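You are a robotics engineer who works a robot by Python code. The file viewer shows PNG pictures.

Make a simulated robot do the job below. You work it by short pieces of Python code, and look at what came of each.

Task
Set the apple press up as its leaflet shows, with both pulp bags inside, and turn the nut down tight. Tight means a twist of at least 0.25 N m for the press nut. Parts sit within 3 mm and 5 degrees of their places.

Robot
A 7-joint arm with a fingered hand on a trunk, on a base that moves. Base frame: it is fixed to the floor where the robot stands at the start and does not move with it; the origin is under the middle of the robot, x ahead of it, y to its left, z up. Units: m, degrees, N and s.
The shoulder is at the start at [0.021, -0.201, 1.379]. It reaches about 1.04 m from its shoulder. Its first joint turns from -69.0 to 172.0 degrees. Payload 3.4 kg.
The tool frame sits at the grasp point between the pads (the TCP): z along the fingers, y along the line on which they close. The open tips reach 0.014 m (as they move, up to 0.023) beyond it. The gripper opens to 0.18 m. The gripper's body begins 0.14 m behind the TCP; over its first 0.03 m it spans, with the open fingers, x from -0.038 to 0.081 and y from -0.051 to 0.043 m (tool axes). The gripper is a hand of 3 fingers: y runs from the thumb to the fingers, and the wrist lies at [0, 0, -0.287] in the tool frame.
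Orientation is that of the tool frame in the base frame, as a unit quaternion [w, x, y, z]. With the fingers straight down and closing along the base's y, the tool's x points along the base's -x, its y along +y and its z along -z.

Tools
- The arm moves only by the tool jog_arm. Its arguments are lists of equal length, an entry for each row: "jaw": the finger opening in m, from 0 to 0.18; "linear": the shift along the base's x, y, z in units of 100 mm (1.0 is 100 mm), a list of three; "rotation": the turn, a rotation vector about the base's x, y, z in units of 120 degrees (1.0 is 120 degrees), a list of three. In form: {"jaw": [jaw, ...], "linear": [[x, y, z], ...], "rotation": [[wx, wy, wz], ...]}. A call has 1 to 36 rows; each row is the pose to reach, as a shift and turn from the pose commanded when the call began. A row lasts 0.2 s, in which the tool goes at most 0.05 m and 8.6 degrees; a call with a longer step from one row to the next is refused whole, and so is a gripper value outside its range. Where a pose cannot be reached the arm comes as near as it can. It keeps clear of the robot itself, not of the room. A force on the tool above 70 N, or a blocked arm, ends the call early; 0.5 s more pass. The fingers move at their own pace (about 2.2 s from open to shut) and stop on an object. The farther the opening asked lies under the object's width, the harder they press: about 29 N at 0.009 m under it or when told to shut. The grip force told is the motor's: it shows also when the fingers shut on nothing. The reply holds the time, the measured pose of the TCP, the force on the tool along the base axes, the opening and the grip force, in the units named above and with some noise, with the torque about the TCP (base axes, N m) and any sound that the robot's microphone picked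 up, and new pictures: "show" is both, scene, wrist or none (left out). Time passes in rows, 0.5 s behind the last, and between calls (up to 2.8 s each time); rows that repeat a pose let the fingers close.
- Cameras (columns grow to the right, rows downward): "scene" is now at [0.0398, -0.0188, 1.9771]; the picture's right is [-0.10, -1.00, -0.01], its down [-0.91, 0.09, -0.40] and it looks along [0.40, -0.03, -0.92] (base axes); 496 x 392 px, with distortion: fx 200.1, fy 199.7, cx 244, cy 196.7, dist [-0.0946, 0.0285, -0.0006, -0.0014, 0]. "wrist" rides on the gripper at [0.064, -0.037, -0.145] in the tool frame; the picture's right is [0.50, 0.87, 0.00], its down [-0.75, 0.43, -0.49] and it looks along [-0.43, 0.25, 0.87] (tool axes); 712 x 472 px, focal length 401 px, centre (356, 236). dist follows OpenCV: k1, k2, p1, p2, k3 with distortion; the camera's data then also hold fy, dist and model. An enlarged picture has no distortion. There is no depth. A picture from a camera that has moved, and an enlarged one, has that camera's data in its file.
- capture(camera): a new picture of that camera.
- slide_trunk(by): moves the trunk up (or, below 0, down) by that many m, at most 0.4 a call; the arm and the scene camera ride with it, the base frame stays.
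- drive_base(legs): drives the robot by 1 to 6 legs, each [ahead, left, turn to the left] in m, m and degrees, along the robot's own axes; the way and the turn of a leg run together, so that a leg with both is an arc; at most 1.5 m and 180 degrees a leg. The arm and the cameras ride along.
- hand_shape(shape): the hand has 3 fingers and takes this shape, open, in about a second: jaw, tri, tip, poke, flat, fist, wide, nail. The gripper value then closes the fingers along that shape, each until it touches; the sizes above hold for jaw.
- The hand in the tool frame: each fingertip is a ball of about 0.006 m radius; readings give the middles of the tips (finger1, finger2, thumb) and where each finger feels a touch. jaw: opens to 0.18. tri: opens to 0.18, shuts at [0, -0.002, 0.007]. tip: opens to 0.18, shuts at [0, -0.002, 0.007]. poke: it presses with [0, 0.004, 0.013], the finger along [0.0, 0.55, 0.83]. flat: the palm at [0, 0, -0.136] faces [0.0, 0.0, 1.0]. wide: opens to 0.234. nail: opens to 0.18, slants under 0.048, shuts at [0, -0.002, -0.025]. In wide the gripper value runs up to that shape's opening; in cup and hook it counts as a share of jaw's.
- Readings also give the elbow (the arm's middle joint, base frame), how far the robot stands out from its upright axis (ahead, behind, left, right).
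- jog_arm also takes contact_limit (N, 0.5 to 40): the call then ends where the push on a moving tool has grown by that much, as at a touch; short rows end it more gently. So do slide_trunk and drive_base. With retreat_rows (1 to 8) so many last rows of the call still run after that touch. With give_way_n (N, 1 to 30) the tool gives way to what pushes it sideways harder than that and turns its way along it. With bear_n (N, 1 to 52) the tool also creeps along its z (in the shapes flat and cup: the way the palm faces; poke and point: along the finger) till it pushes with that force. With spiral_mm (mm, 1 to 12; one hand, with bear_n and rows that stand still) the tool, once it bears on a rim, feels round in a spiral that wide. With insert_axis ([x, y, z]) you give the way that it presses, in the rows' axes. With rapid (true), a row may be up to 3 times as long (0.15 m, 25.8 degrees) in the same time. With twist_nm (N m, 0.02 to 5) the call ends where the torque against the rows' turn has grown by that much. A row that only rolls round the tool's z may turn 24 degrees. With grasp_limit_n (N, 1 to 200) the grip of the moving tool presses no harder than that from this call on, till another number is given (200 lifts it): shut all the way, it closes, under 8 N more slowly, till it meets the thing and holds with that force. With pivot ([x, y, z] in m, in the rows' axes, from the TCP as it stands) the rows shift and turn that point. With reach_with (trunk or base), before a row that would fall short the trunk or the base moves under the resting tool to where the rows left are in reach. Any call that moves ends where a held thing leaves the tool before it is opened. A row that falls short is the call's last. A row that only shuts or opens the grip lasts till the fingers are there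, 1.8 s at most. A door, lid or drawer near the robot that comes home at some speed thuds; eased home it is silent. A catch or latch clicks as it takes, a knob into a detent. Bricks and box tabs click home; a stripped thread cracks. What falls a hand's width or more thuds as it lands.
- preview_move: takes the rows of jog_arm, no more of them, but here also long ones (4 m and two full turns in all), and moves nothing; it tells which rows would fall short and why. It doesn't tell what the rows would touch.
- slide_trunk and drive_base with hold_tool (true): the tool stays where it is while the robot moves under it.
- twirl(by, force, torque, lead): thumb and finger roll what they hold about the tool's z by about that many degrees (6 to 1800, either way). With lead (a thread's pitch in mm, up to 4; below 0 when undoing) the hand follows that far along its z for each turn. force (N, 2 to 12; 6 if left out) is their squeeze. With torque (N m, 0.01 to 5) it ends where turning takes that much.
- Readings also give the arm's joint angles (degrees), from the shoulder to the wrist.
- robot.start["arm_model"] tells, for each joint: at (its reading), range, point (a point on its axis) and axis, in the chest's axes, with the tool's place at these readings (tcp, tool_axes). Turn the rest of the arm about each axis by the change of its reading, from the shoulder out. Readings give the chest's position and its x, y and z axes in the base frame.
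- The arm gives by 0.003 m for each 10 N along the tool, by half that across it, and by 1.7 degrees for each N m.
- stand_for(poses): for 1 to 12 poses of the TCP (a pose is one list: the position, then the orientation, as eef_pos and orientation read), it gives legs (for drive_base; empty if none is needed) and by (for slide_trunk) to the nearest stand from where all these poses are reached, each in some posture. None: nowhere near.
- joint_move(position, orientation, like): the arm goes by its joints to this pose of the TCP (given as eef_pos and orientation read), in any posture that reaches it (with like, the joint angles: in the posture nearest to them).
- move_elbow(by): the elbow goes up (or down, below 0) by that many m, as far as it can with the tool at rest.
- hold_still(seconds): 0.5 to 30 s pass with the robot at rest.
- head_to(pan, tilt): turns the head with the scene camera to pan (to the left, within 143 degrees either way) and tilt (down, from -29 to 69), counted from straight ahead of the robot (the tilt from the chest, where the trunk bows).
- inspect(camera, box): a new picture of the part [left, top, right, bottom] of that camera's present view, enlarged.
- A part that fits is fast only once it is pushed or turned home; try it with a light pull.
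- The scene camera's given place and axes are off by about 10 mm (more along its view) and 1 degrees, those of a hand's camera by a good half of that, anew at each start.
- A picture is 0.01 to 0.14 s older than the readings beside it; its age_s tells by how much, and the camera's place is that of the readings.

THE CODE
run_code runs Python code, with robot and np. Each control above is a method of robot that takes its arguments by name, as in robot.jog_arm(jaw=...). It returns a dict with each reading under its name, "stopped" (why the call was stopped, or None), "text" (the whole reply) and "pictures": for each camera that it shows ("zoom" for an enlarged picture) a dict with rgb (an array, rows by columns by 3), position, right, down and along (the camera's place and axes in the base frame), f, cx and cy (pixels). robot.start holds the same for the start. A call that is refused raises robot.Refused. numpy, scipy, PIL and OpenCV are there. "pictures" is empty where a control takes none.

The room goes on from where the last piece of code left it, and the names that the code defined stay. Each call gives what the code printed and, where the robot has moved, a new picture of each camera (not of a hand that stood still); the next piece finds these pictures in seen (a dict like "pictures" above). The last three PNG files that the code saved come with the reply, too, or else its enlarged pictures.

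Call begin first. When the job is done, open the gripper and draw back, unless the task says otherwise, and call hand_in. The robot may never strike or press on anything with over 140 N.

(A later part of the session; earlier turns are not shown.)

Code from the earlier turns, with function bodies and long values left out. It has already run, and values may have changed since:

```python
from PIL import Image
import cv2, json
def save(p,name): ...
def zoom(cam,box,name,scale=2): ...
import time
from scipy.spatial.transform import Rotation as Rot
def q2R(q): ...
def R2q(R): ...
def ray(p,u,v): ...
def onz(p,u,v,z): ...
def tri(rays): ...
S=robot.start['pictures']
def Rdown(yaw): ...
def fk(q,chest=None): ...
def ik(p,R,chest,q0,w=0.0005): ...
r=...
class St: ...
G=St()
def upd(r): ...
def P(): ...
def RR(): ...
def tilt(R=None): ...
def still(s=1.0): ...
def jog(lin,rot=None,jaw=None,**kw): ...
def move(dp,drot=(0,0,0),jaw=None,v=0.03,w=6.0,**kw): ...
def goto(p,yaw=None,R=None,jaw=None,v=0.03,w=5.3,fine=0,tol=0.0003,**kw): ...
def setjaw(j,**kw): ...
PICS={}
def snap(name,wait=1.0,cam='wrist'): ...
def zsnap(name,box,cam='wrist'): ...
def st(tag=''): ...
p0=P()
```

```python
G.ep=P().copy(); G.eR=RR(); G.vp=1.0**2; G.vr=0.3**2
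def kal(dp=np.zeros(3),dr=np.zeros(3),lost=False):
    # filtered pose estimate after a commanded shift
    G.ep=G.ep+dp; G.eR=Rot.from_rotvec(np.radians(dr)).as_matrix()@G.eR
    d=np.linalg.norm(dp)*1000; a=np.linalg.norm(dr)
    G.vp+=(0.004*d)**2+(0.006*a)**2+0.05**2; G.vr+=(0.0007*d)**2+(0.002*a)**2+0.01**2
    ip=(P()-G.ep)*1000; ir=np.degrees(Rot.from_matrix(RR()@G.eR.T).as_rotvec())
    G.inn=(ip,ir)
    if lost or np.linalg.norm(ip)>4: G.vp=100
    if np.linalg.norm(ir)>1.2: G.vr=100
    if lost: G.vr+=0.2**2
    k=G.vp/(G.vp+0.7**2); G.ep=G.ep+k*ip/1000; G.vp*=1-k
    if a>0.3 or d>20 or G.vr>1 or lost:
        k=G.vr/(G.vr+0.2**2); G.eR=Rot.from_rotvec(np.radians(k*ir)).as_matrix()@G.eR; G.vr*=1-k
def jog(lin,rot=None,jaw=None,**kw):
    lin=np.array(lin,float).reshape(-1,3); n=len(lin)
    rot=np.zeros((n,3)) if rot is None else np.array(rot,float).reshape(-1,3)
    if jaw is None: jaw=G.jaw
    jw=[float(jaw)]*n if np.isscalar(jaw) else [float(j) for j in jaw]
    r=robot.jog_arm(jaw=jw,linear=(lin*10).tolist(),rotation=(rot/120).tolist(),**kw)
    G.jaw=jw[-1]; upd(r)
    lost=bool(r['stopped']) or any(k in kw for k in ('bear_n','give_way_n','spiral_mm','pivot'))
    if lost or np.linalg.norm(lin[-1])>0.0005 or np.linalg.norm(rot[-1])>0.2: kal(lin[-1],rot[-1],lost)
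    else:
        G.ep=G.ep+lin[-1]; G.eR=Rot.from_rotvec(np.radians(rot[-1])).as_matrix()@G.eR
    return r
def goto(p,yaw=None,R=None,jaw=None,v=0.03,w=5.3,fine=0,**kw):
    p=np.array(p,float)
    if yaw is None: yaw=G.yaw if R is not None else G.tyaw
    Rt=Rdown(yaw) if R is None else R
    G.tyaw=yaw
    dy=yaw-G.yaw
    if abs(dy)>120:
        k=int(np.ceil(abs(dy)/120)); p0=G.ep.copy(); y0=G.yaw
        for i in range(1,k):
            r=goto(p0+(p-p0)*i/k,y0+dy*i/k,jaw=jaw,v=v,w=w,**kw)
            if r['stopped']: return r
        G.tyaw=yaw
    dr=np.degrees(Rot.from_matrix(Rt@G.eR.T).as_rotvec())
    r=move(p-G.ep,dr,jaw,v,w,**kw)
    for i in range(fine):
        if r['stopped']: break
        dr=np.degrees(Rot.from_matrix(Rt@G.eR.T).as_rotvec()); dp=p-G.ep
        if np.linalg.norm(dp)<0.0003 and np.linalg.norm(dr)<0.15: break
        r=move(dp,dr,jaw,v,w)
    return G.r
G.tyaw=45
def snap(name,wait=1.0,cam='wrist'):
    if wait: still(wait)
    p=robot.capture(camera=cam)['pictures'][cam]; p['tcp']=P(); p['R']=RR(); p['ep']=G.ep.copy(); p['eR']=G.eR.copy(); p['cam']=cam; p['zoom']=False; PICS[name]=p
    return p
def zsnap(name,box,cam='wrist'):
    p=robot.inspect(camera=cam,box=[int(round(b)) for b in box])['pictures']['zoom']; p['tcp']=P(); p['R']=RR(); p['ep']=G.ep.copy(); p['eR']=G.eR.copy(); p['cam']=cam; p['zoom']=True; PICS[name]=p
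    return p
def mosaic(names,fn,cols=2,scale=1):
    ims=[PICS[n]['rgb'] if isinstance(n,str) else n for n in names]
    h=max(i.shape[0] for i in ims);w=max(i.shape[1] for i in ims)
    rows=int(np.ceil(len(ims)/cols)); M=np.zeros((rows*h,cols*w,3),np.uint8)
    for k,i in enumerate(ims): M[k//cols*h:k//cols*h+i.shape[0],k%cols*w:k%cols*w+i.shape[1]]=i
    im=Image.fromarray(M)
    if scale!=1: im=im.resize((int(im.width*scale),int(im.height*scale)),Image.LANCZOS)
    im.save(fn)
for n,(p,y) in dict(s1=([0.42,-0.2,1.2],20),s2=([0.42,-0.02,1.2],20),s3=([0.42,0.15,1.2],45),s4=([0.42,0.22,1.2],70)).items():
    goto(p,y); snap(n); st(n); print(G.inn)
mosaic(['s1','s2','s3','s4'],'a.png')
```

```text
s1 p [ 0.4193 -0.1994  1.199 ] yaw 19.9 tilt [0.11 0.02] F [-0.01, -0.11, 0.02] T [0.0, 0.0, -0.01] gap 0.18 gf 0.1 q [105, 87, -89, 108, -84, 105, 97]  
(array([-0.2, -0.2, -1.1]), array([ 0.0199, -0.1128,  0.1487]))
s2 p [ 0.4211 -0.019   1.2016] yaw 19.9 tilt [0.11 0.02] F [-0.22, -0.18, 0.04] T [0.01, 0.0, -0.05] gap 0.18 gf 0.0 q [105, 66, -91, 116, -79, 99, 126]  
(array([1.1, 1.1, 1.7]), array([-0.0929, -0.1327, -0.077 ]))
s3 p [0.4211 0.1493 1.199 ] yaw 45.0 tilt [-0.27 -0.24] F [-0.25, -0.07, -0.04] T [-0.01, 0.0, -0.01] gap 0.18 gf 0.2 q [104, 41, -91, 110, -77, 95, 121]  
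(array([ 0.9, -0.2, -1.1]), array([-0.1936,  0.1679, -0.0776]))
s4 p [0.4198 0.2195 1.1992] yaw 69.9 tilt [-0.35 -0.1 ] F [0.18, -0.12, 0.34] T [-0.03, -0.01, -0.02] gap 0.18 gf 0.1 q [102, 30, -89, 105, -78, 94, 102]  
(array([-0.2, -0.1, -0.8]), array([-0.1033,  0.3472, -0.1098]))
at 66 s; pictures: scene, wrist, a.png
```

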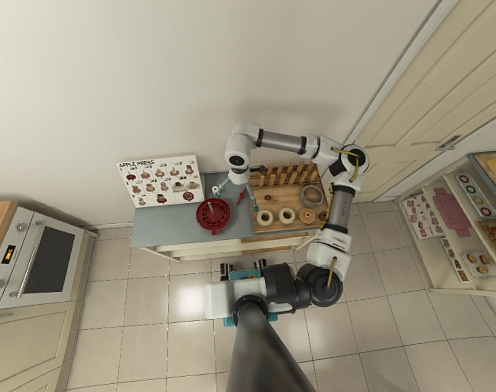

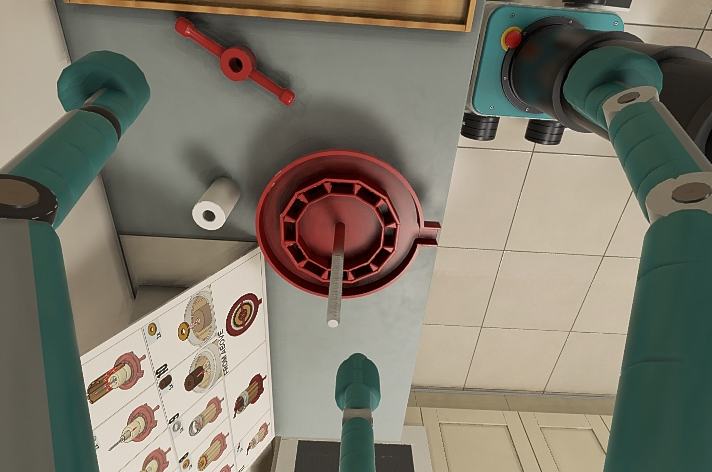

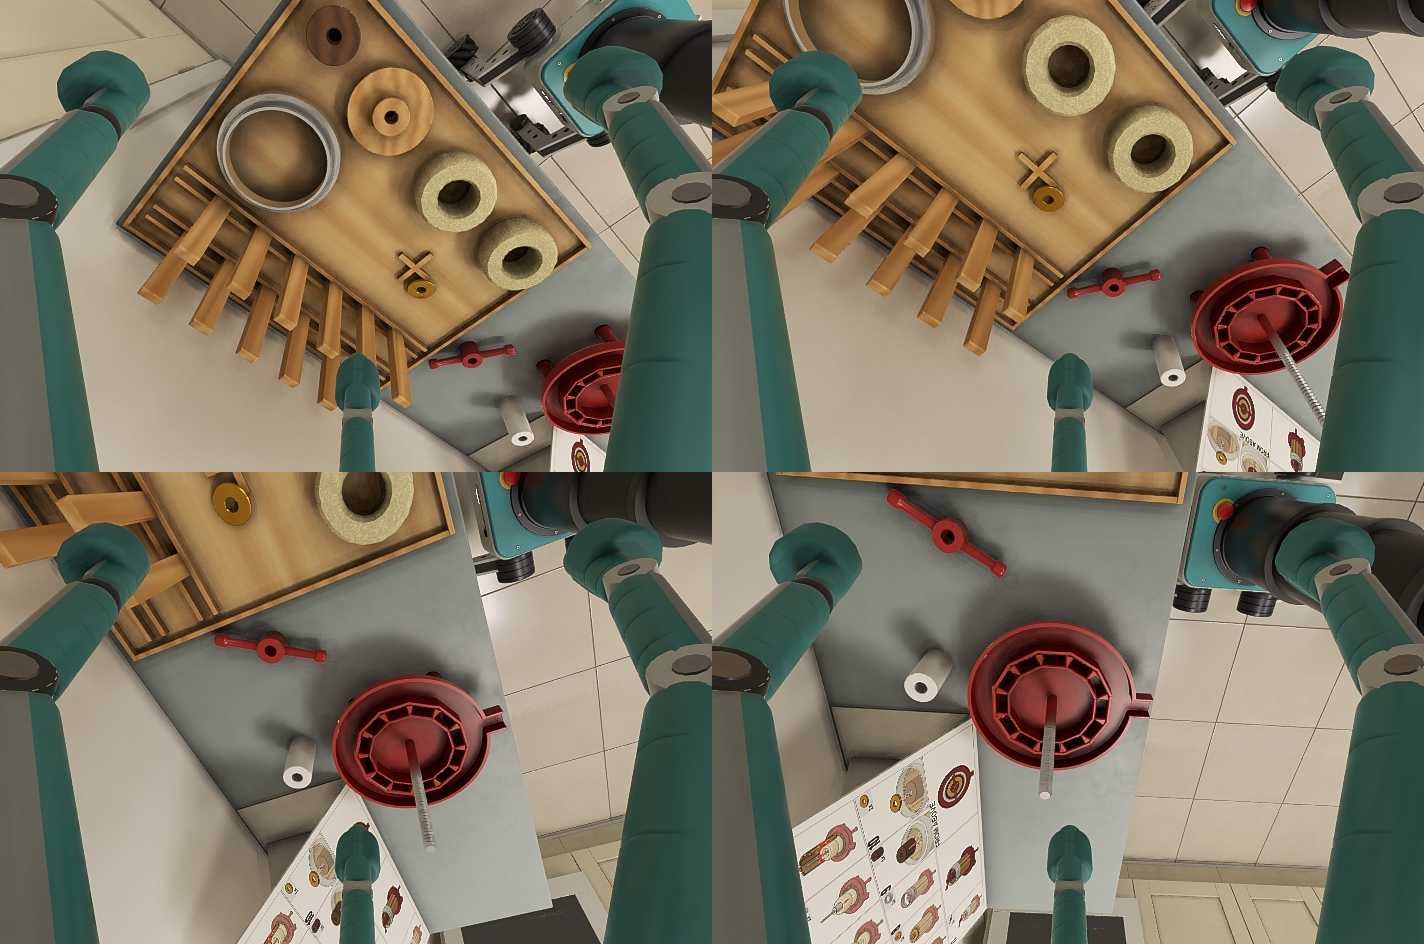

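```python
print('rodtop',tri([ray(PICS['s3'],430,847-472),ray(PICS['s4'],333,323)]))
print('sleeve',tri([ray(PICS['s3'],297,777-472),ray(PICS['s4'],209,215),ray(PICS['s2'],1173-712,377),ray(PICS['s1'],522,438)]))
print('nut',tri([ray(PICS['s3'],271,651-472),ray(PICS['s4'],236,65),ray(PICS['s2'],1116-712,287),ray(PICS['s1'],472,360)]))
print('washer',tri([ray(PICS['s3'],231,505-472),ray(PICS['s2'],1048-712,199),ray(PICS['s1'],421,289)]))
print('corner',tri([ray(PICS['s3'],136,659-472),ray(PICS['s2'],1014-712,329),ray(PICS['s1'],385,388)]))
p=zoom('wrist',[250,140,450,340],'a.png')
p=zoom('wrist',[70,250,290,472],'b.png')
p=zoom('wrist',[160,5,310,115],'c.png')
```

```text
rodtop (array([0.4101, 0.3777, 1.0868]), [0.0007935669014651202, 0.0007935669014651407])
sleeve (array([0.5559, 0.3728, 0.9436]), [0.0009965575810379542, 0.0018327493382565357, 0.0012894668423650123, 0.0011213493911319545])
nut (array([0.5398, 0.2187, 0.9008]), [0.0007915224309780654, 0.002781824809740529, 0.0031933108452607303, 0.001518361542890927])
washer (array([0.5255, 0.0649, 0.8887]), [0.0015587649324426322, 0.0006614423456300122, 0.001595044590263396])
corner (array([0.6932, 0.186 , 0.8998]), [0.005478476416940086, 0.004826876013686414, 0.01017879660514649])
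at 66 s; pictures: a.png, b.png, c.png
```

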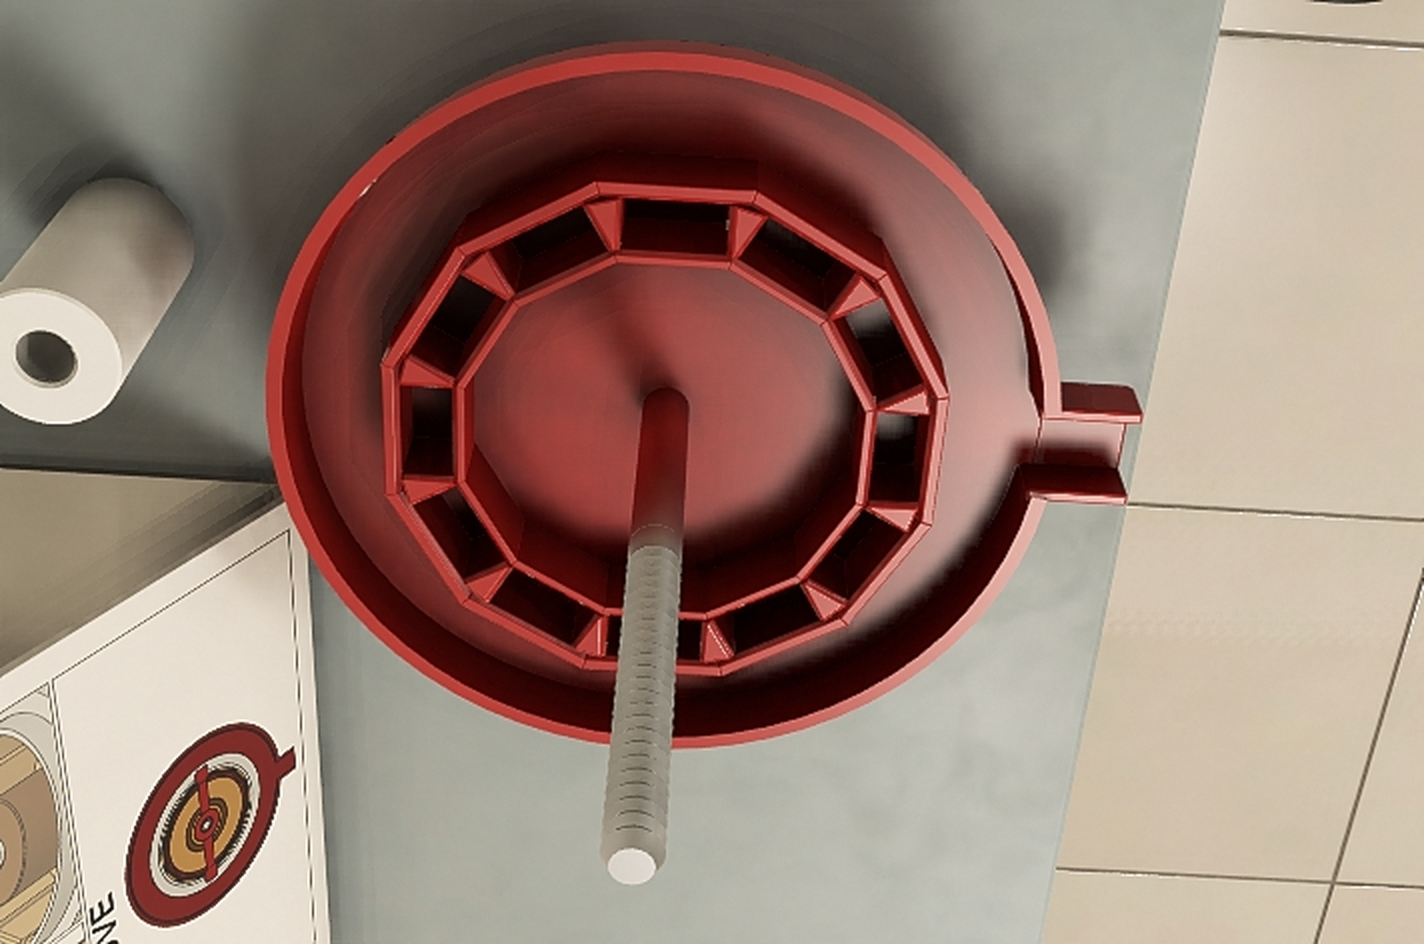

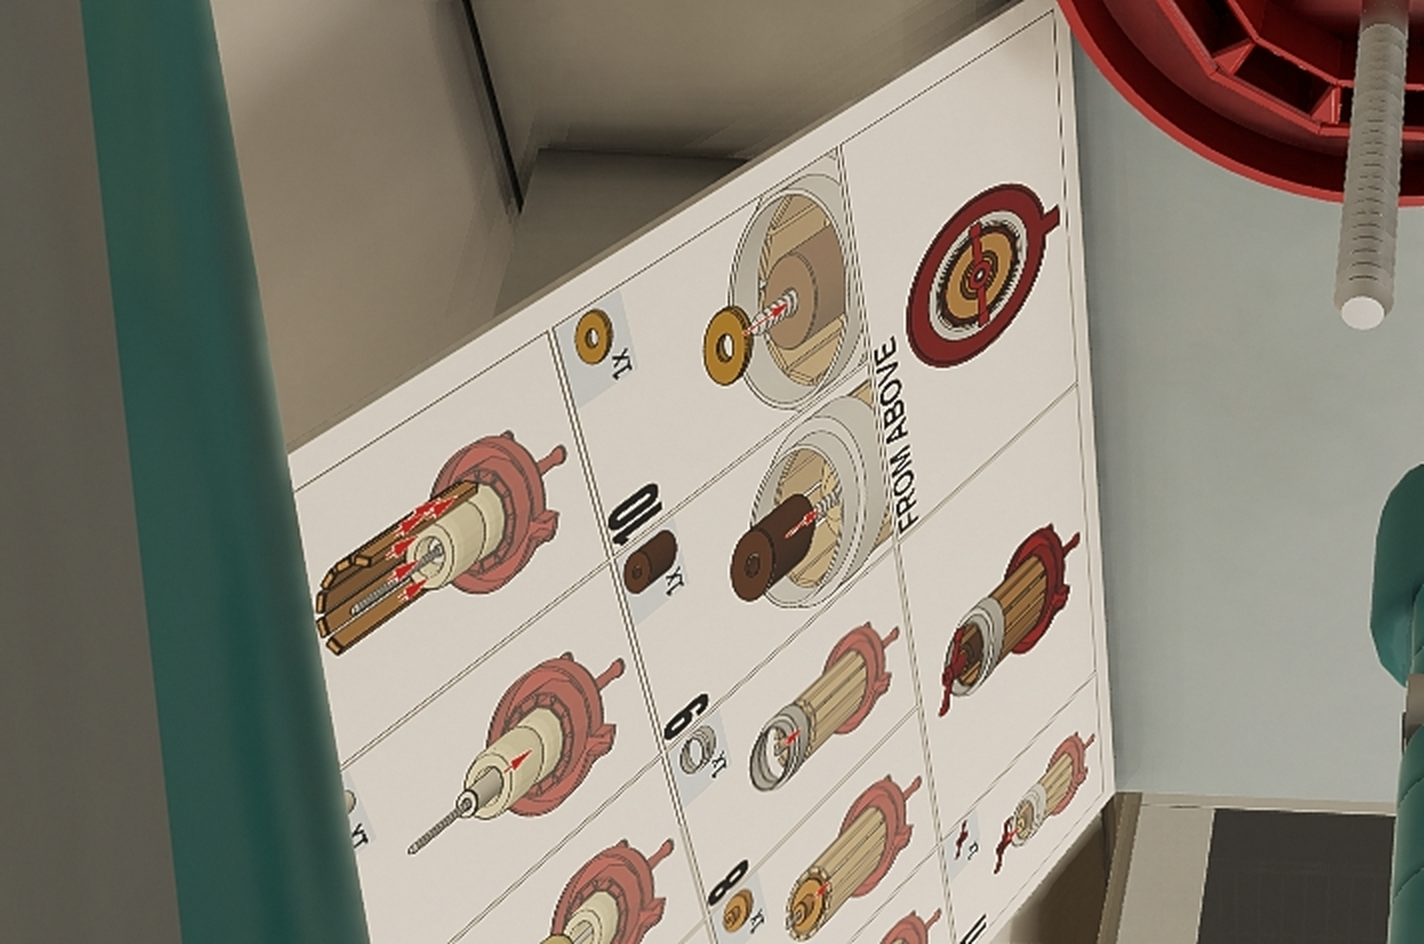

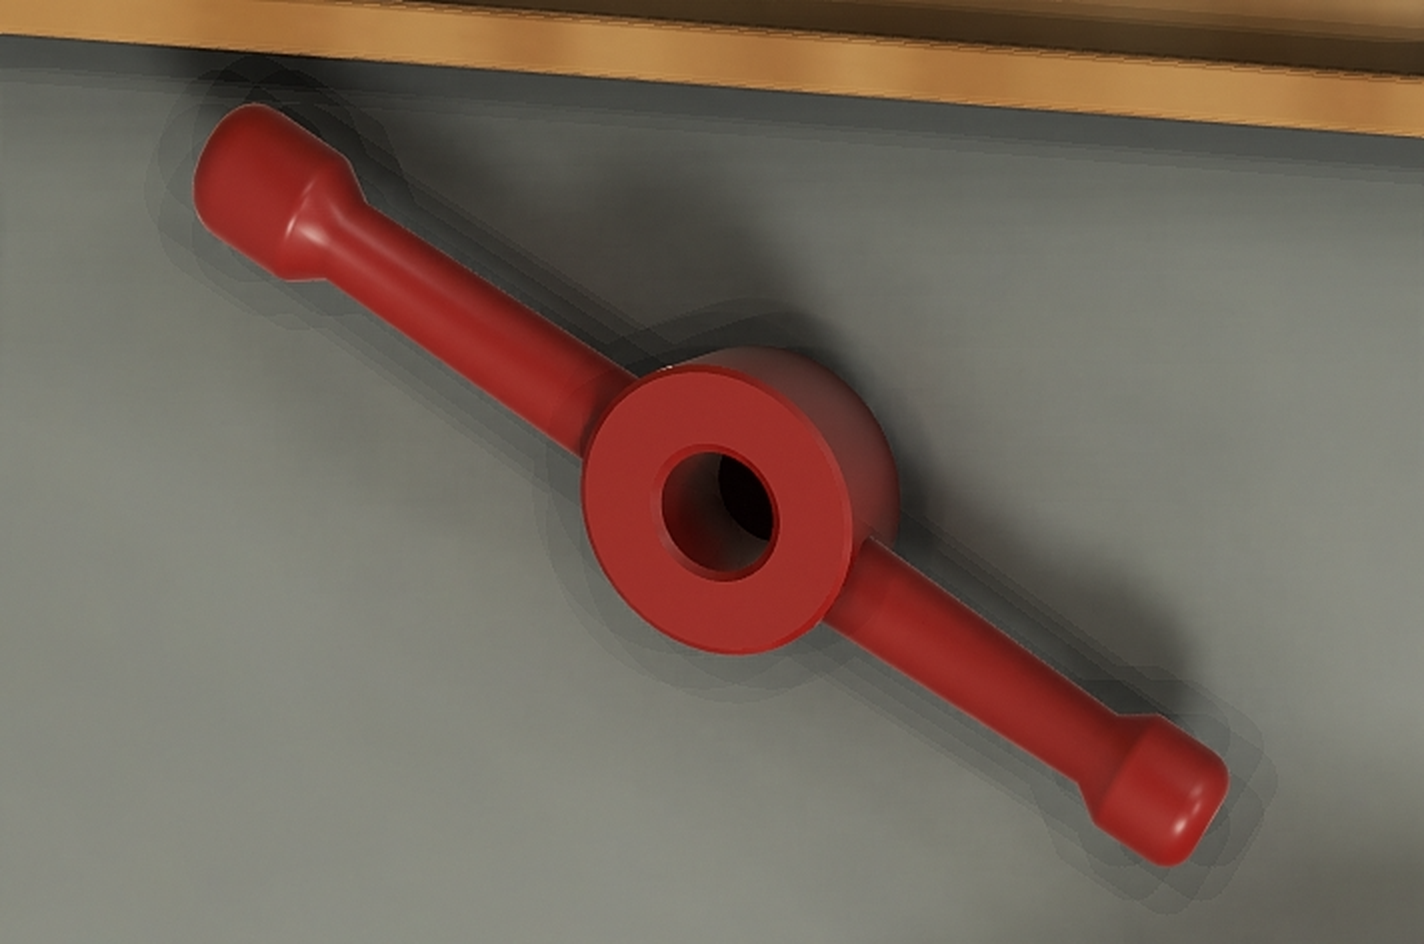

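```python
sc2=seen['scene']
print('leaf TR',tri([ray(S['scene'],144,163),ray(sc2,195,155),ray(PICS['s4'],79,356)]))
print('leaf BR',tri([ray(S['scene'],163,207),ray(sc2,203,200),ray(PICS['s4'],260,247)]))
print('wall',onz(PICS['s4'],118,235,0.875),onz(PICS['s4'],101,175,0.875),onz(PICS['s1'],116,225,0.875))
def big(name,k=2,box=None,wait=1.0):
    # stitched enlarged wrist picture, k times
    if wait: still(wait)
    base=robot.capture(camera='wrist')['pictures']['wrist']
    x0,y0,x1,y1=box or (0,0,712,472)
    W,H=int((x1-x0)*k),int((y1-y0)*k)
    f=base['f']*k; cx=(base['cx']-x0)*k; cy=(base['cy']-y0)*k
    out=np.zeros((H,W,3),np.uint8)
    tw,th=712/k,472/k
    nx=int(np.ceil((x1-x0)/tw-1e-6)); ny=int(np.ceil((y1-y0)/th-1e-6))
    for j in range(ny):
        for i in range(nx):
            a=min(x0+i*tw,712-tw);b=min(y0+j*th,472-th)
            z=robot.inspect(camera='wrist',box=[a,b,a+tw,b+th])['pictures']['zoom']
            s=f/z['f']
            M=np.array([[s,0,cx-s*z['cx']+0.5*(s-1)],[0,s,cy-s*z['cy']+0.5*(s-1)]])
            w=cv2.warpAffine(z['rgb'],M,(W,H),flags=cv2.INTER_LINEAR,borderMode=cv2.BORDER_REPLICATE)
            m=cv2.warpAffine(np.ones(z['rgb'].shape[:2],np.uint8),M,(W,H),flags=cv2.INTER_NEAREST)>0
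            out[m]=w[m]
            G.lastz=(z['f'],z['cx'],z['cy'],z['position']-base['position'])
    p=dict(base); p.update(rgb=out,f=f,cx=cx,cy=cy,tcp=P(),R=RR(),ep=G.ep.copy(),eR=G.eR.copy(),cam='wrist',k=k,box=(x0,y0,x1,y1))
    PICS[name]=p; return p
t=time.time(); p=big('c0'); print(time.time()-t,G.lastz); save(p,'a.png')
```

```text
leaf TR (array([0.6493, 0.4513, 1.1032]), [0.014250335625443894, 0.014200475290304704, 0.028176198018165156])
leaf BR (array([0.504 , 0.4368, 0.8773]), [0.008388618292614768, 0.0024108412534565252, 0.009410042348532526])
wall [0.6984 0.4603 0.875 ] [0.7091 0.3761 0.875 ] [ 0.7755 -0.272   0.875 ]
3.038120746612549 (802.3, 0.0, 0.0, array([0., 0., 0.]))
at 67 s; pictures: scene, wrist, a.png
```

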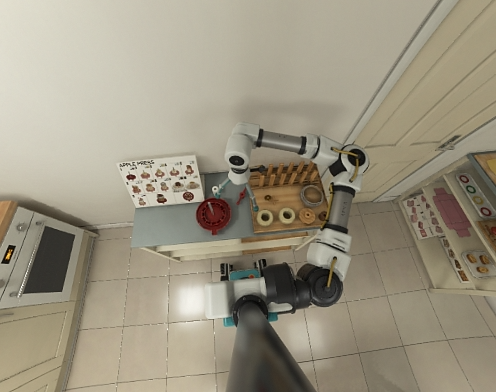

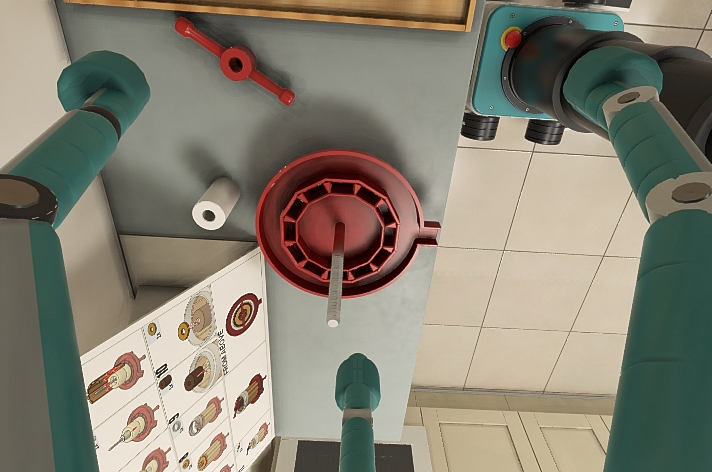

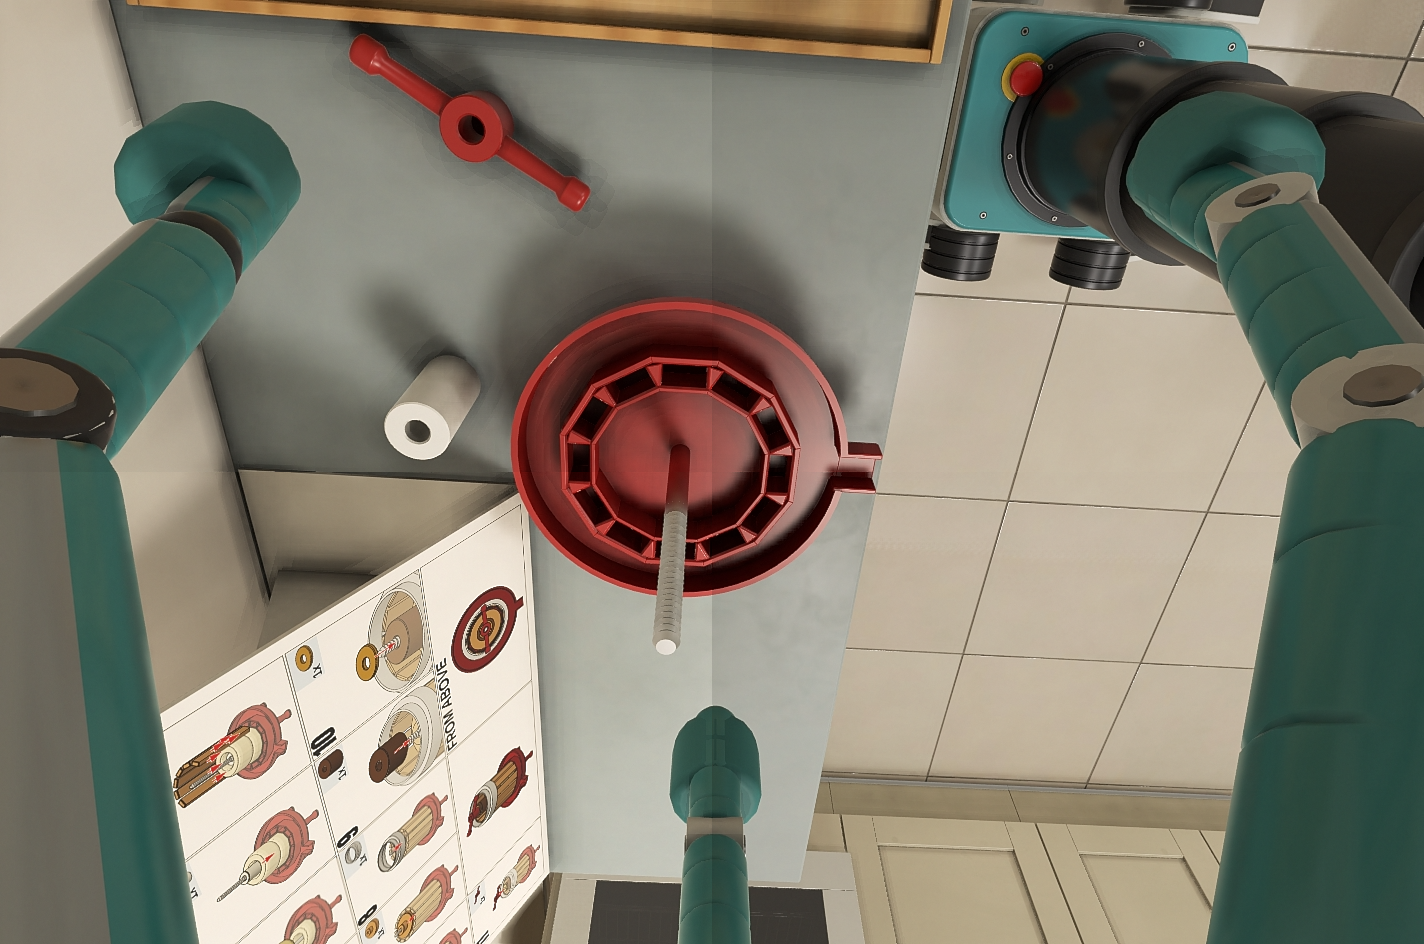

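```python
C0=np.array([0.41,0.377])
def dirv(a): return np.array([np.cos(np.radians(a)),np.sin(np.radians(a))])
views=[(30,0.05,1.18),(60,0.0,1.16),(100,0.04,1.17),(140,0.06,1.19),(180,0.05,1.18),(220,0.03,1.17),(260,0.02,1.2),(300,0.02,1.17)]
for i,(y,d,z) in enumerate(views):
    xy=C0-d*dirv(30+y)
    goto([xy[0],xy[1],z],y); big('c%d'%(i+1),wait=1.5); st('c%d'%(i+1))
    if G.r['stopped']: break
mosaic(['c%d'%i for i in range(1,9)],'a.png',cols=3,scale=0.4)
```

```text
c1 p [0.384  0.3322 1.1823] yaw 30.1 tilt [-0.13 -0.39] F [-0.07, -0.1, -0.05] T [0.01, -0.02, 0.0] gap 0.18 gf 0.0 q [104, 13, -93, 98, -76, 89, 150]  
c2 p [0.41   0.3784 1.1608] yaw 59.7 tilt [ 0.16 -0.04] F [-0.1, -0.13, 0.0] T [0.02, 0.01, 0.01] gap 0.18 gf 0.0 q [101, 6, -93, 88, -80, 89, 117]  
c3 p [0.4346 0.3475 1.1693] yaw 99.8 tilt [-0.18  0.15] F [-0.03, -0.08, 0.06] T [-0.01, -0.01, 0.01] gap 0.18 gf 0.0 q [99, 11, -90, 88, -81, 92, 73]  
c4 p [0.469  0.3657 1.1904] yaw 139.9 tilt [-0.18  0.19] F [-0.12, -0.14, -0.01] T [0.02, -0.01, -0.02] gap 0.18 gf 0.0 q [99, 8, -88, 79, -82, 95, 28]  
c5 p [0.4539 0.4011 1.1806] yaw 180.1 tilt [0. 0.] F [-0.05, 0.17, -0.04] T [-0.01, 0.0, 0.01] gap 0.18 gf 0.1 q [98, 3, -87, 76, -83, 95, -10]  
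c6 p [0.4209 0.4059 1.1691] yaw 220.2 tilt [-0.04  0.11] F [-0.1, -0.01, -0.01] T [0.0, 0.01, -0.01] gap 0.18 gf 0.1 q [96, 2, -86, 82, -84, 95, -45]  
c7 p [0.4009 0.3949 1.198 ] yaw 259.9 tilt [-0.15  0.18] F [0.01, 0.09, 0.45] T [0.03, 0.03, 0.01] gap 0.18 gf 0.1 q [98, 4, -83, 85, -83, 98, -82]  
c8 p [0.3916 0.3867 1.1711] yaw 300.0 tilt [ 0.1  -0.06] F [-0.08, 0.07, 0.23] T [-0.04, 0.01, 0.0] gap 0.18 gf 0.1 q [95, 5, -84, 89, -86, 97, -120]
at 101 s; pictures: scene, wrist, a.png
```

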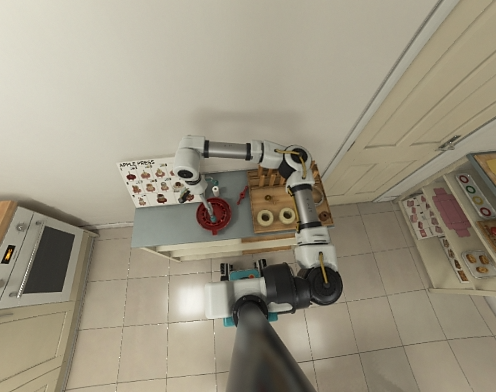

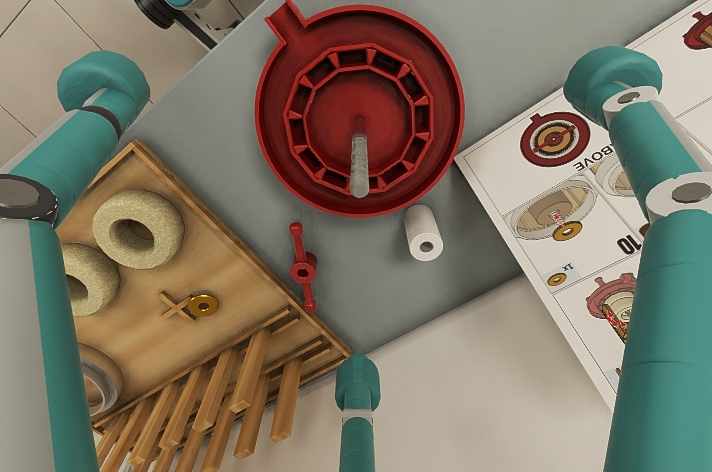

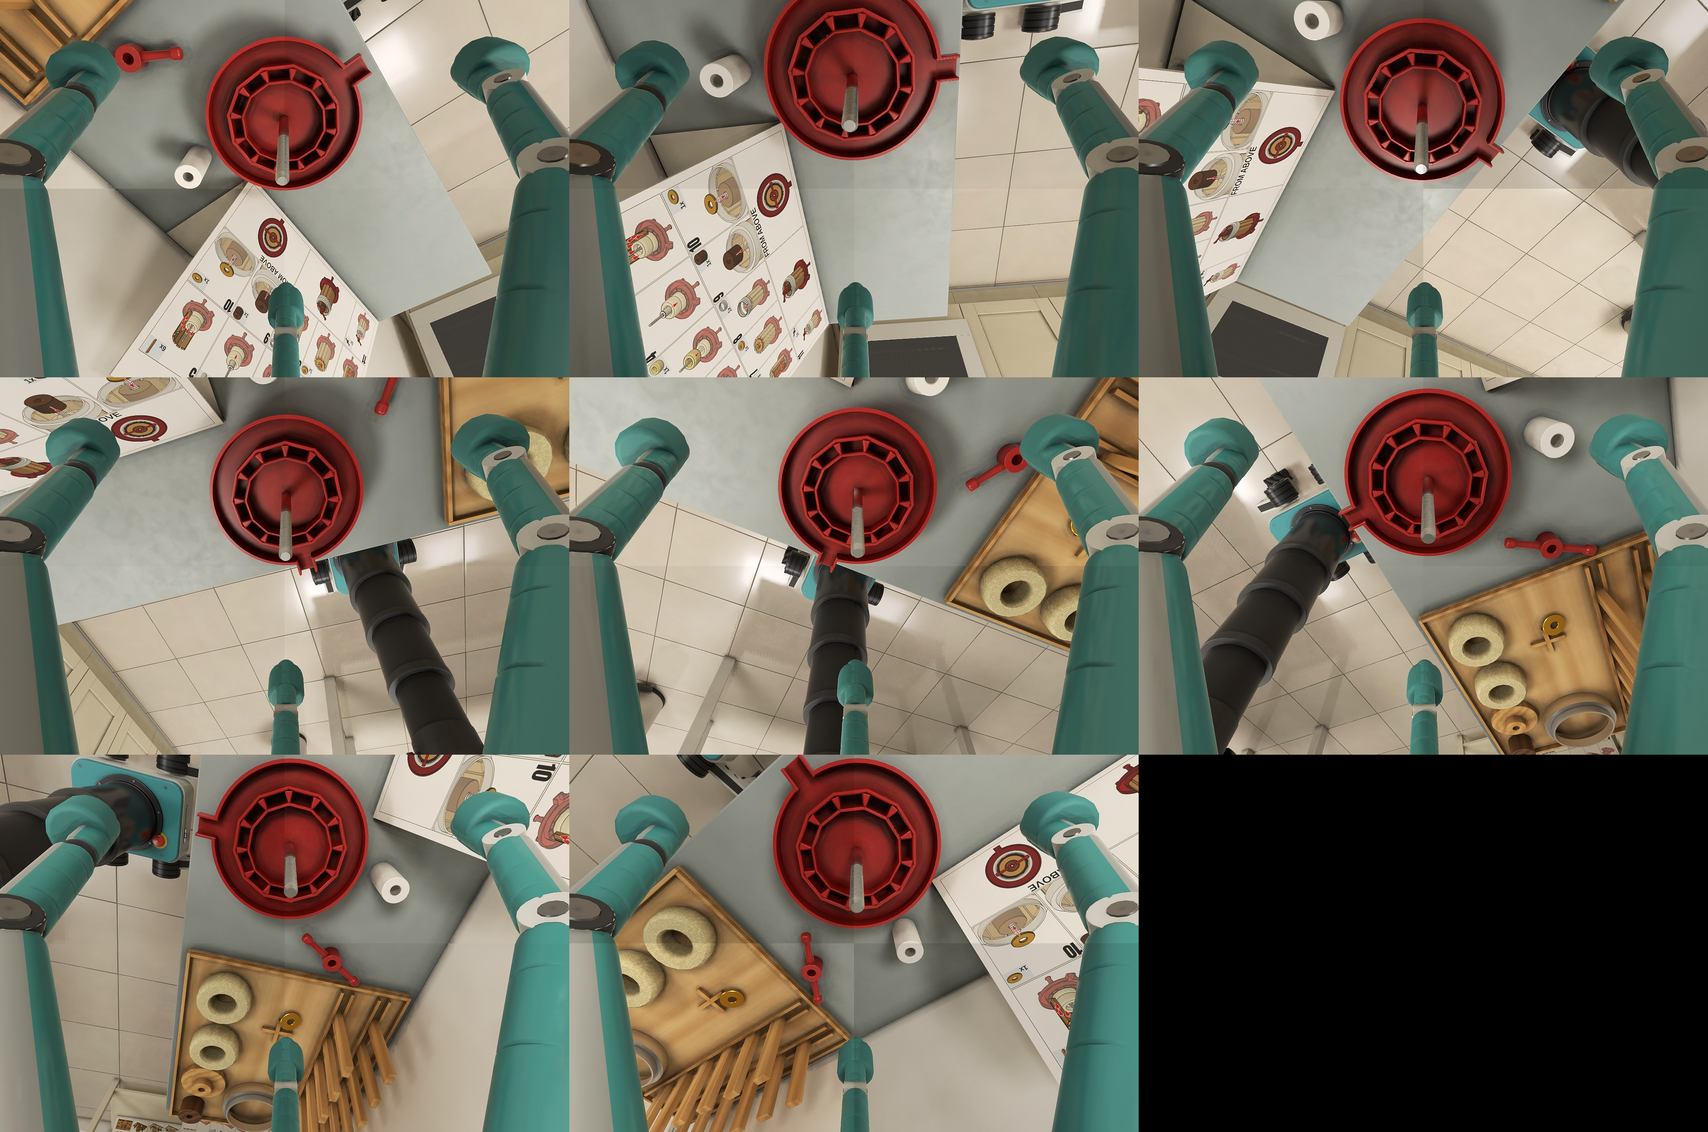

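```python
def orth(M):
    U,_,V=np.linalg.svd(M); return U@V
def camR(p): return orth(np.array([p['right'],p['down'],p['along']]).T)
names=['c%d'%i for i in range(9)]
Ms=[PICS[n]['R'].T@camR(PICS[n]) for n in names]; ts=[PICS[n]['R'].T@(PICS[n]['position']-PICS[n]['tcp']) for n in names]
M0=orth(np.mean(Ms,0)); t0=np.mean(ts,0); print(M0.T,t0,np.std(ts,0),[round(float(np.degrees(Rot.from_matrix(m@M0.T).magnitude())),2) for m in Ms])
CAL=dict(t=t0.copy(),M=M0.copy(),fs=1.0)
def toolpose(p):
    if 'fit' in p: return p['fit']
    R=camR(p)@M0.T; return p['position']-R@t0,R
def campose(p,cal=None,tp=None):
    cal=cal or CAL
    t,R=tp or toolpose(p)
    return t+R@cal['t'],R@cal['M']
def proj(p,X,cp=None,fs=None):
    o,R=cp or campose(p); Y=(np.atleast_2d(X)-o)@R; f=p['f']*(fs or CAL['fs'])
    return np.c_[Y[:,0]/Y[:,2]*f+p['cx']-0.5,Y[:,1]/Y[:,2]*f+p['cy']-0.5]
def wray(p,u,v,cp=None):
    o,R=cp or campose(p); f=p['f']*CAL['fs']; d=R@np.array([(u+0.5-p['cx'])/f,(v+0.5-p['cy'])/f,1]); return o,d/np.linalg.norm(d)
def wonz(p,u,v,z):
    o,d=wray(p,u,v); return o+d*(z-o[2])/d[2]
# finger mask for the open hand
fm=np.ones((944,1424),np.uint8)*255
for poly in ([(0,320),(100,200),(105,120),(200,90),(310,140),(305,240),(130,460),(215,944),(0,944)],[(1424,300),(1330,190),(1330,110),(1220,85),(1115,140),(1125,230),(1285,450),(1220,944),(1424,944)],[(660,944),(660,740),(715,695),(775,740),(770,944)]):
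    cv2.fillPoly(fm,[np.array(poly,np.int32)],0)
sift=cv2.SIFT_create(nfeatures=6000,contrastThreshold=0.015)
F={}
for n in names:
    g=cv2.cvtColor(PICS[n]['rgb'],cv2.COLOR_RGB2GRAY); k,d=sift.detectAndCompute(g,fm); F[n]=(np.array([x.pt for x in k]),d)
bf=cv2.BFMatcher(); par={}
def find(a):
    while par.setdefault(a,a)!=a: a=par[a]
    return a
for i,a in enumerate(names):
    for b in names[i+1:]:
        c=0
        for m,m2 in bf.knnMatch(F[a][1],F[b][1],k=2):
            if m.distance<0.78*m2.distance:
                X,e=tri([wray(PICS[a],*F[a][0][m.queryIdx]),wray(PICS[b],*F[b][0][m.trainIdx])])
                if max(e)<0.007 and 0.85<X[2]<1.13 and X[0]>0.27:
                    par[find((a,m.queryIdx))]=find((b,m.trainIdx)); c+=1
        print(a,b,c,end='; ')
tr={}
for k in list(par): tr.setdefault(find(k),[]).append(k)
tracks=[t for t in tr.values() if len(t)==len(set(x[0] for x in t))]
print(len(tracks),np.bincount([len(t) for t in tracks]))
```

```text
[[ 0.4996  0.8662 -0.0008]
 [-0.7542  0.4346 -0.4923]
 [-0.4261  0.2466  0.8704]] [ 0.0638 -0.0365 -0.1456] [0.0004 0.0012 0.0008] [0.1, 0.18, 0.07, 0.15, 0.06, 0.06, 0.1, 0.06, 0.12]
c0 c1 119; c0 c2 158; c0 c3 97; c0 c4 47; c0 c5 17; c0 c6 11; c0 c7 13; c0 c8 27; c1 c2 244; c1 c3 76; c1 c4 39; c1 c5 15; c1 c6 14; c1 c7 34; c1 c8 82; c2 c3 125; c2 c4 61; c2 c5 20; c2 c6 17; c2 c7 54; c2 c8 110; c3 c4 75; c3 c5 11; c3 c6 10; c3 c7 11; c3 c8 23; c4 c5 69; c4 c6 22; c4 c7 16; c4 c8 25; c5 c6 120; c5 c7 61; c5 c8 73; c6 c7 154; c6 c8 90; c7 c8 196; 1032 [  0   0 705 233  72  13   8   1]
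at 101 s; pictures: none, as the robot has not moved
```

```python
from scipy.sparse import lil_matrix
def BA(names,tracks,F,sp=0.0007,sr=0.2,fitf=True):
    idx={n:i for i,n in enumerate(names)}
    X0=np.array([tri([wray(PICS[n],*F[n][0][k]) for n,k in t])[0] for t in tracks])
    oi=np.array([idx[n] for t in tracks for n,k in t]); oj=np.array([j for j,t in enumerate(tracks) for _ in t]); ouv=np.array([F[n][0][k] for t in tracks for n,k in t])
    TP=[(lambda R:(PICS[n]['position']-R@t0,R))(camR(PICS[n])@M0.T) for n in names]
    fcc=np.array([[PICS[n]['f'],PICS[n]['cx'],PICS[n]['cy']] for n in names]); nv=len(names)
    def unpack(x):
        cal=dict(t=t0+x[:3]/1000,M=Rot.from_rotvec(np.radians(x[3:6])).as_matrix()@M0,fs=1+x[6]/100)
        tps=[(TP[i][0]+x[7+6*i:10+6*i]/1000,Rot.from_rotvec(np.radians(x[10+6*i:13+6*i])).as_matrix()@TP[i][1]) for i in range(nv)]
        return cal,tps,X0+x[7+6*nv:].reshape(-1,3)/1000
    def res(x):
        cal,tps,X=unpack(x)
        O=np.array([t+R@cal['t'] for t,R in tps]);RC=np.array([R@cal['M'] for t,R in tps])
        Y=np.einsum('ni,nij->nj',X[oj]-O[oi],RC[oi])
        uv=Y[:,:2]/Y[:,2:]*(fcc[oi,:1]*cal['fs'])+fcc[oi,1:]-0.5
        e=(uv-ouv)/0.7; s=(e**2).sum(1,keepdims=True); e=e*np.sqrt(np.log1p(s/2)*2/np.maximum(s,1e-9))
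        v=x[7:7+6*nv].reshape(-1,6)
        return np.r_[e.ravel(),(v[:,:3]/(sp*1000)).ravel(),(v[:,3:]/sr).ravel(),x[:3]/6,x[3:6]/0.7,x[6]/(1 if fitf else 0.001)]
    n=7+6*nv+3*len(X0); m=2*len(oi)+6*nv+7
    J=lil_matrix((m,n),dtype=int)
    for k in range(len(oi)):
        J[2*k:2*k+2,:7]=1;J[2*k:2*k+2,7+6*oi[k]:13+6*oi[k]]=1;J[2*k:2*k+2,7+6*nv+3*oj[k]:10+6*nv+3*oj[k]]=1
    b=2*len(oi)
    for i in range(nv):
        for a in range(3): J[b+3*i+a,7+6*i+a]=1;J[b+3*nv+3*i+a,10+6*i+a]=1
    for a in range(7): J[b+6*nv+a,a]=1
    from scipy.optimize._numdiff import approx_derivative,group_columns
    from scipy.sparse.linalg import spsolve
    from scipy.sparse import identity
    J=J.tocsr(); grp=group_columns(J); x=np.zeros(n); lam=1e-2; c=(res(x)**2).sum()
    for it in range(60):
        r0=res(x); Jx=approx_derivative(res,x,method='2-point',abs_step=1e-5,sparsity=(J,grp),f0=r0).tocsc(); H=(Jx.T@Jx).tocsc(); g=Jx.T@r0
        for _ in range(8):
            dx=-spsolve(H+lam*identity(n,format='csc'),g); c2=(res(x+dx)**2).sum()
            if c2<c: break
            lam*=8
        if c2>=c: break
        x+=dx; lam=max(lam/5,1e-5); dc=c-c2; c=c2
        if dc<0.01: break
    e=res(x)[:b].reshape(-1,2); print('it',it,'cost',c,'median',np.median(np.linalg.norm(e,axis=1))*0.7)
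    return x,unpack(x),np.linalg.norm(e,axis=1),oj
t=time.time()
x,(cal,tps,X),e,oj=BA(names,tracks,F)
bad=set(oj[e>1.7]); tracks2=[t for j,t in enumerate(tracks) if j not in bad]; print(len(tracks2))
x,(cal,tps,X),e,oj=BA(names,tracks2,F)
print(x[:7]); print(x[7:7+54].reshape(-1,6).round(2)); print(time.time()-t)
for n,tp in zip(names,tps): print(n,((tp[0]-PICS[n]['ep'])*1000).round(1),((tp[0]-PICS[n]['tcp'])*1000).round(1),np.degrees(Rot.from_matrix(tp[1]@PICS[n]['eR'].T).as_rotvec()).round(2))
```

```text
it 57 cost 2840.1949304978853 median 0.19050973786616254
846
it 26 cost 447.5795902999819 median 0.16134433311573393
[ 1.3634  0.1634  0.1348  0.1604 -0.5657  0.2747 -0.012 ]
[[ 0.19 -0.07  0.33  0.1  -0.07 -0.  ]
 [-0.45  0.43 -0.84 -0.06  0.04 -0.07]
 [ 0.34 -0.14 -0.18 -0.05  0.04  0.02]
 [ 0.27 -0.39 -0.02  0.05  0.03  0.01]
 [-0.51  0.93  0.98 -0.02  0.06  0.04]
 [ 0.19 -0.57 -0.23  0.01  0.06 -0.01]
 [-0.18 -0.32  0.32  0.03 -0.08 -0.01]
 [ 0.73  0.64  0.14  0.03  0.08  0.05]
 [-0.58 -0.51 -0.49  0.01 -0.05 -0.04]]
22.397849082946777
c0 [-0.4  0.3 -0.5] [-0.2  0.7 -0. ] [ 0.05  0.07 -0.14]
c1 [-0.4 -0.1  0.6] [ 0.2  0.4 -0.4] [-0.12  0.11  0.07]
c2 [-0.8  1.   0.5] [-0.8  0.2 -0.1] [-0.   -0.08 -0.17]
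c3 [-0.6  0.6 -0.5] [ 0.2 -0.1  0. ] [-0.    0.13 -0.11]
c4 [ 0.   0.2 -0.2] [ 0.   0.8 -0.4] [ 0.1   0.08 -0.09]
c5 [ 1.   1.2 -0.3] [ 0.1  2.  -0.4] [-0.02  0.07  0.05]
c6 [-0.2  0.4 -0.2] [-0.6 -0.   0.4] [0.05 0.03 0.17]
c7 [-0.4  0.5  0.5] [1.2 1.1 1.8] [ 0.2   0.17 -0.02]
c8 [-0.1  0.3 -0.2] [ 0.6  0.6 -0.9] [-0.08 -0.04  0.03]
at 101 s; pictures: none, as the robot has not moved
```

```python
CAL=cal
for n,tp in zip(names,tps): PICS[n]['fit']=tp
from scipy.ndimage import map_coordinates, gaussian_filter
def rect(p,c,z,half=0.09,res=0.0002,ang=0,grid=0.01):
    # top-down view: image up = +x (turned by ang), image left = +y
    n=int(2*half/res); a=(np.arange(n)+0.5-n/2)*res
    U,V=np.meshgrid(a,a); ex=np.r_[dirv(ang),0]; ey=np.r_[dirv(ang+90),0]
    X=np.array([c[0],c[1],z])-V.reshape(-1,1)*ex-U.reshape(-1,1)*ey
    uv=proj(p,X).reshape(n,n,2).astype(np.float32)
    im=cv2.remap(p['rgb'],uv[...,0],uv[...,1],cv2.INTER_CUBIC)
    return im
def draw(p,curves,im=None,col=(0,255,0),k=1):
    im=p['rgb'].copy() if im is None else im
    for X in curves:
        uv=(proj(p,X)+0.5)*k-0.5
        if len(uv)==1: cv2.drawMarker(im,tuple(int(round(a)) for a in uv[0]),col,cv2.MARKER_CROSS,12,1)
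        else: cv2.polylines(im,[(uv*16).round().astype(np.int32)],False,col,1,cv2.LINE_AA,4)
    return im
def circ(c,r,z,n=72,a0=0,a1=360):
    a=np.radians(np.linspace(a0,a1,n+1)); return np.c_[c[0]+r*np.cos(a),c[1]+r*np.sin(a),np.full(n+1,z)]
best=[]
for z in np.arange(0.915,0.965,0.002):
    ims=[cv2.cvtColor(rect(PICS[n],C0,z,0.06,0.0004),cv2.COLOR_RGB2GRAY).astype(float) for n in names]
    ims=[i-gaussian_filter(i,4) for i in ims]
    yy,xx=np.mgrid[:ims[0].shape[0],:ims[0].shape[1]]; rr=np.hypot(yy-150,xx-150)*0.0004; m=(rr>0.036)&(rr<0.058)
    best.append((np.mean(ims,0)[m].std(),z))
print(sorted(best)[-3:])
z=max(best)[1]
med=np.median([rect(PICS[n],C0,z,0.1,0.0002) for n in names],0).astype(np.uint8)
Image.fromarray(np.clip(med*1.4,0,255).astype(np.uint8)).save('a.png')
```

```text
[(np.float64(9.734355746460167), np.float64(0.9430000000000001)), (np.float64(9.928061452966311), np.float64(0.9390000000000001)), (np.float64(11.439208238267554), np.float64(0.9410000000000001))]
at 101 s; pictures: a.png
```

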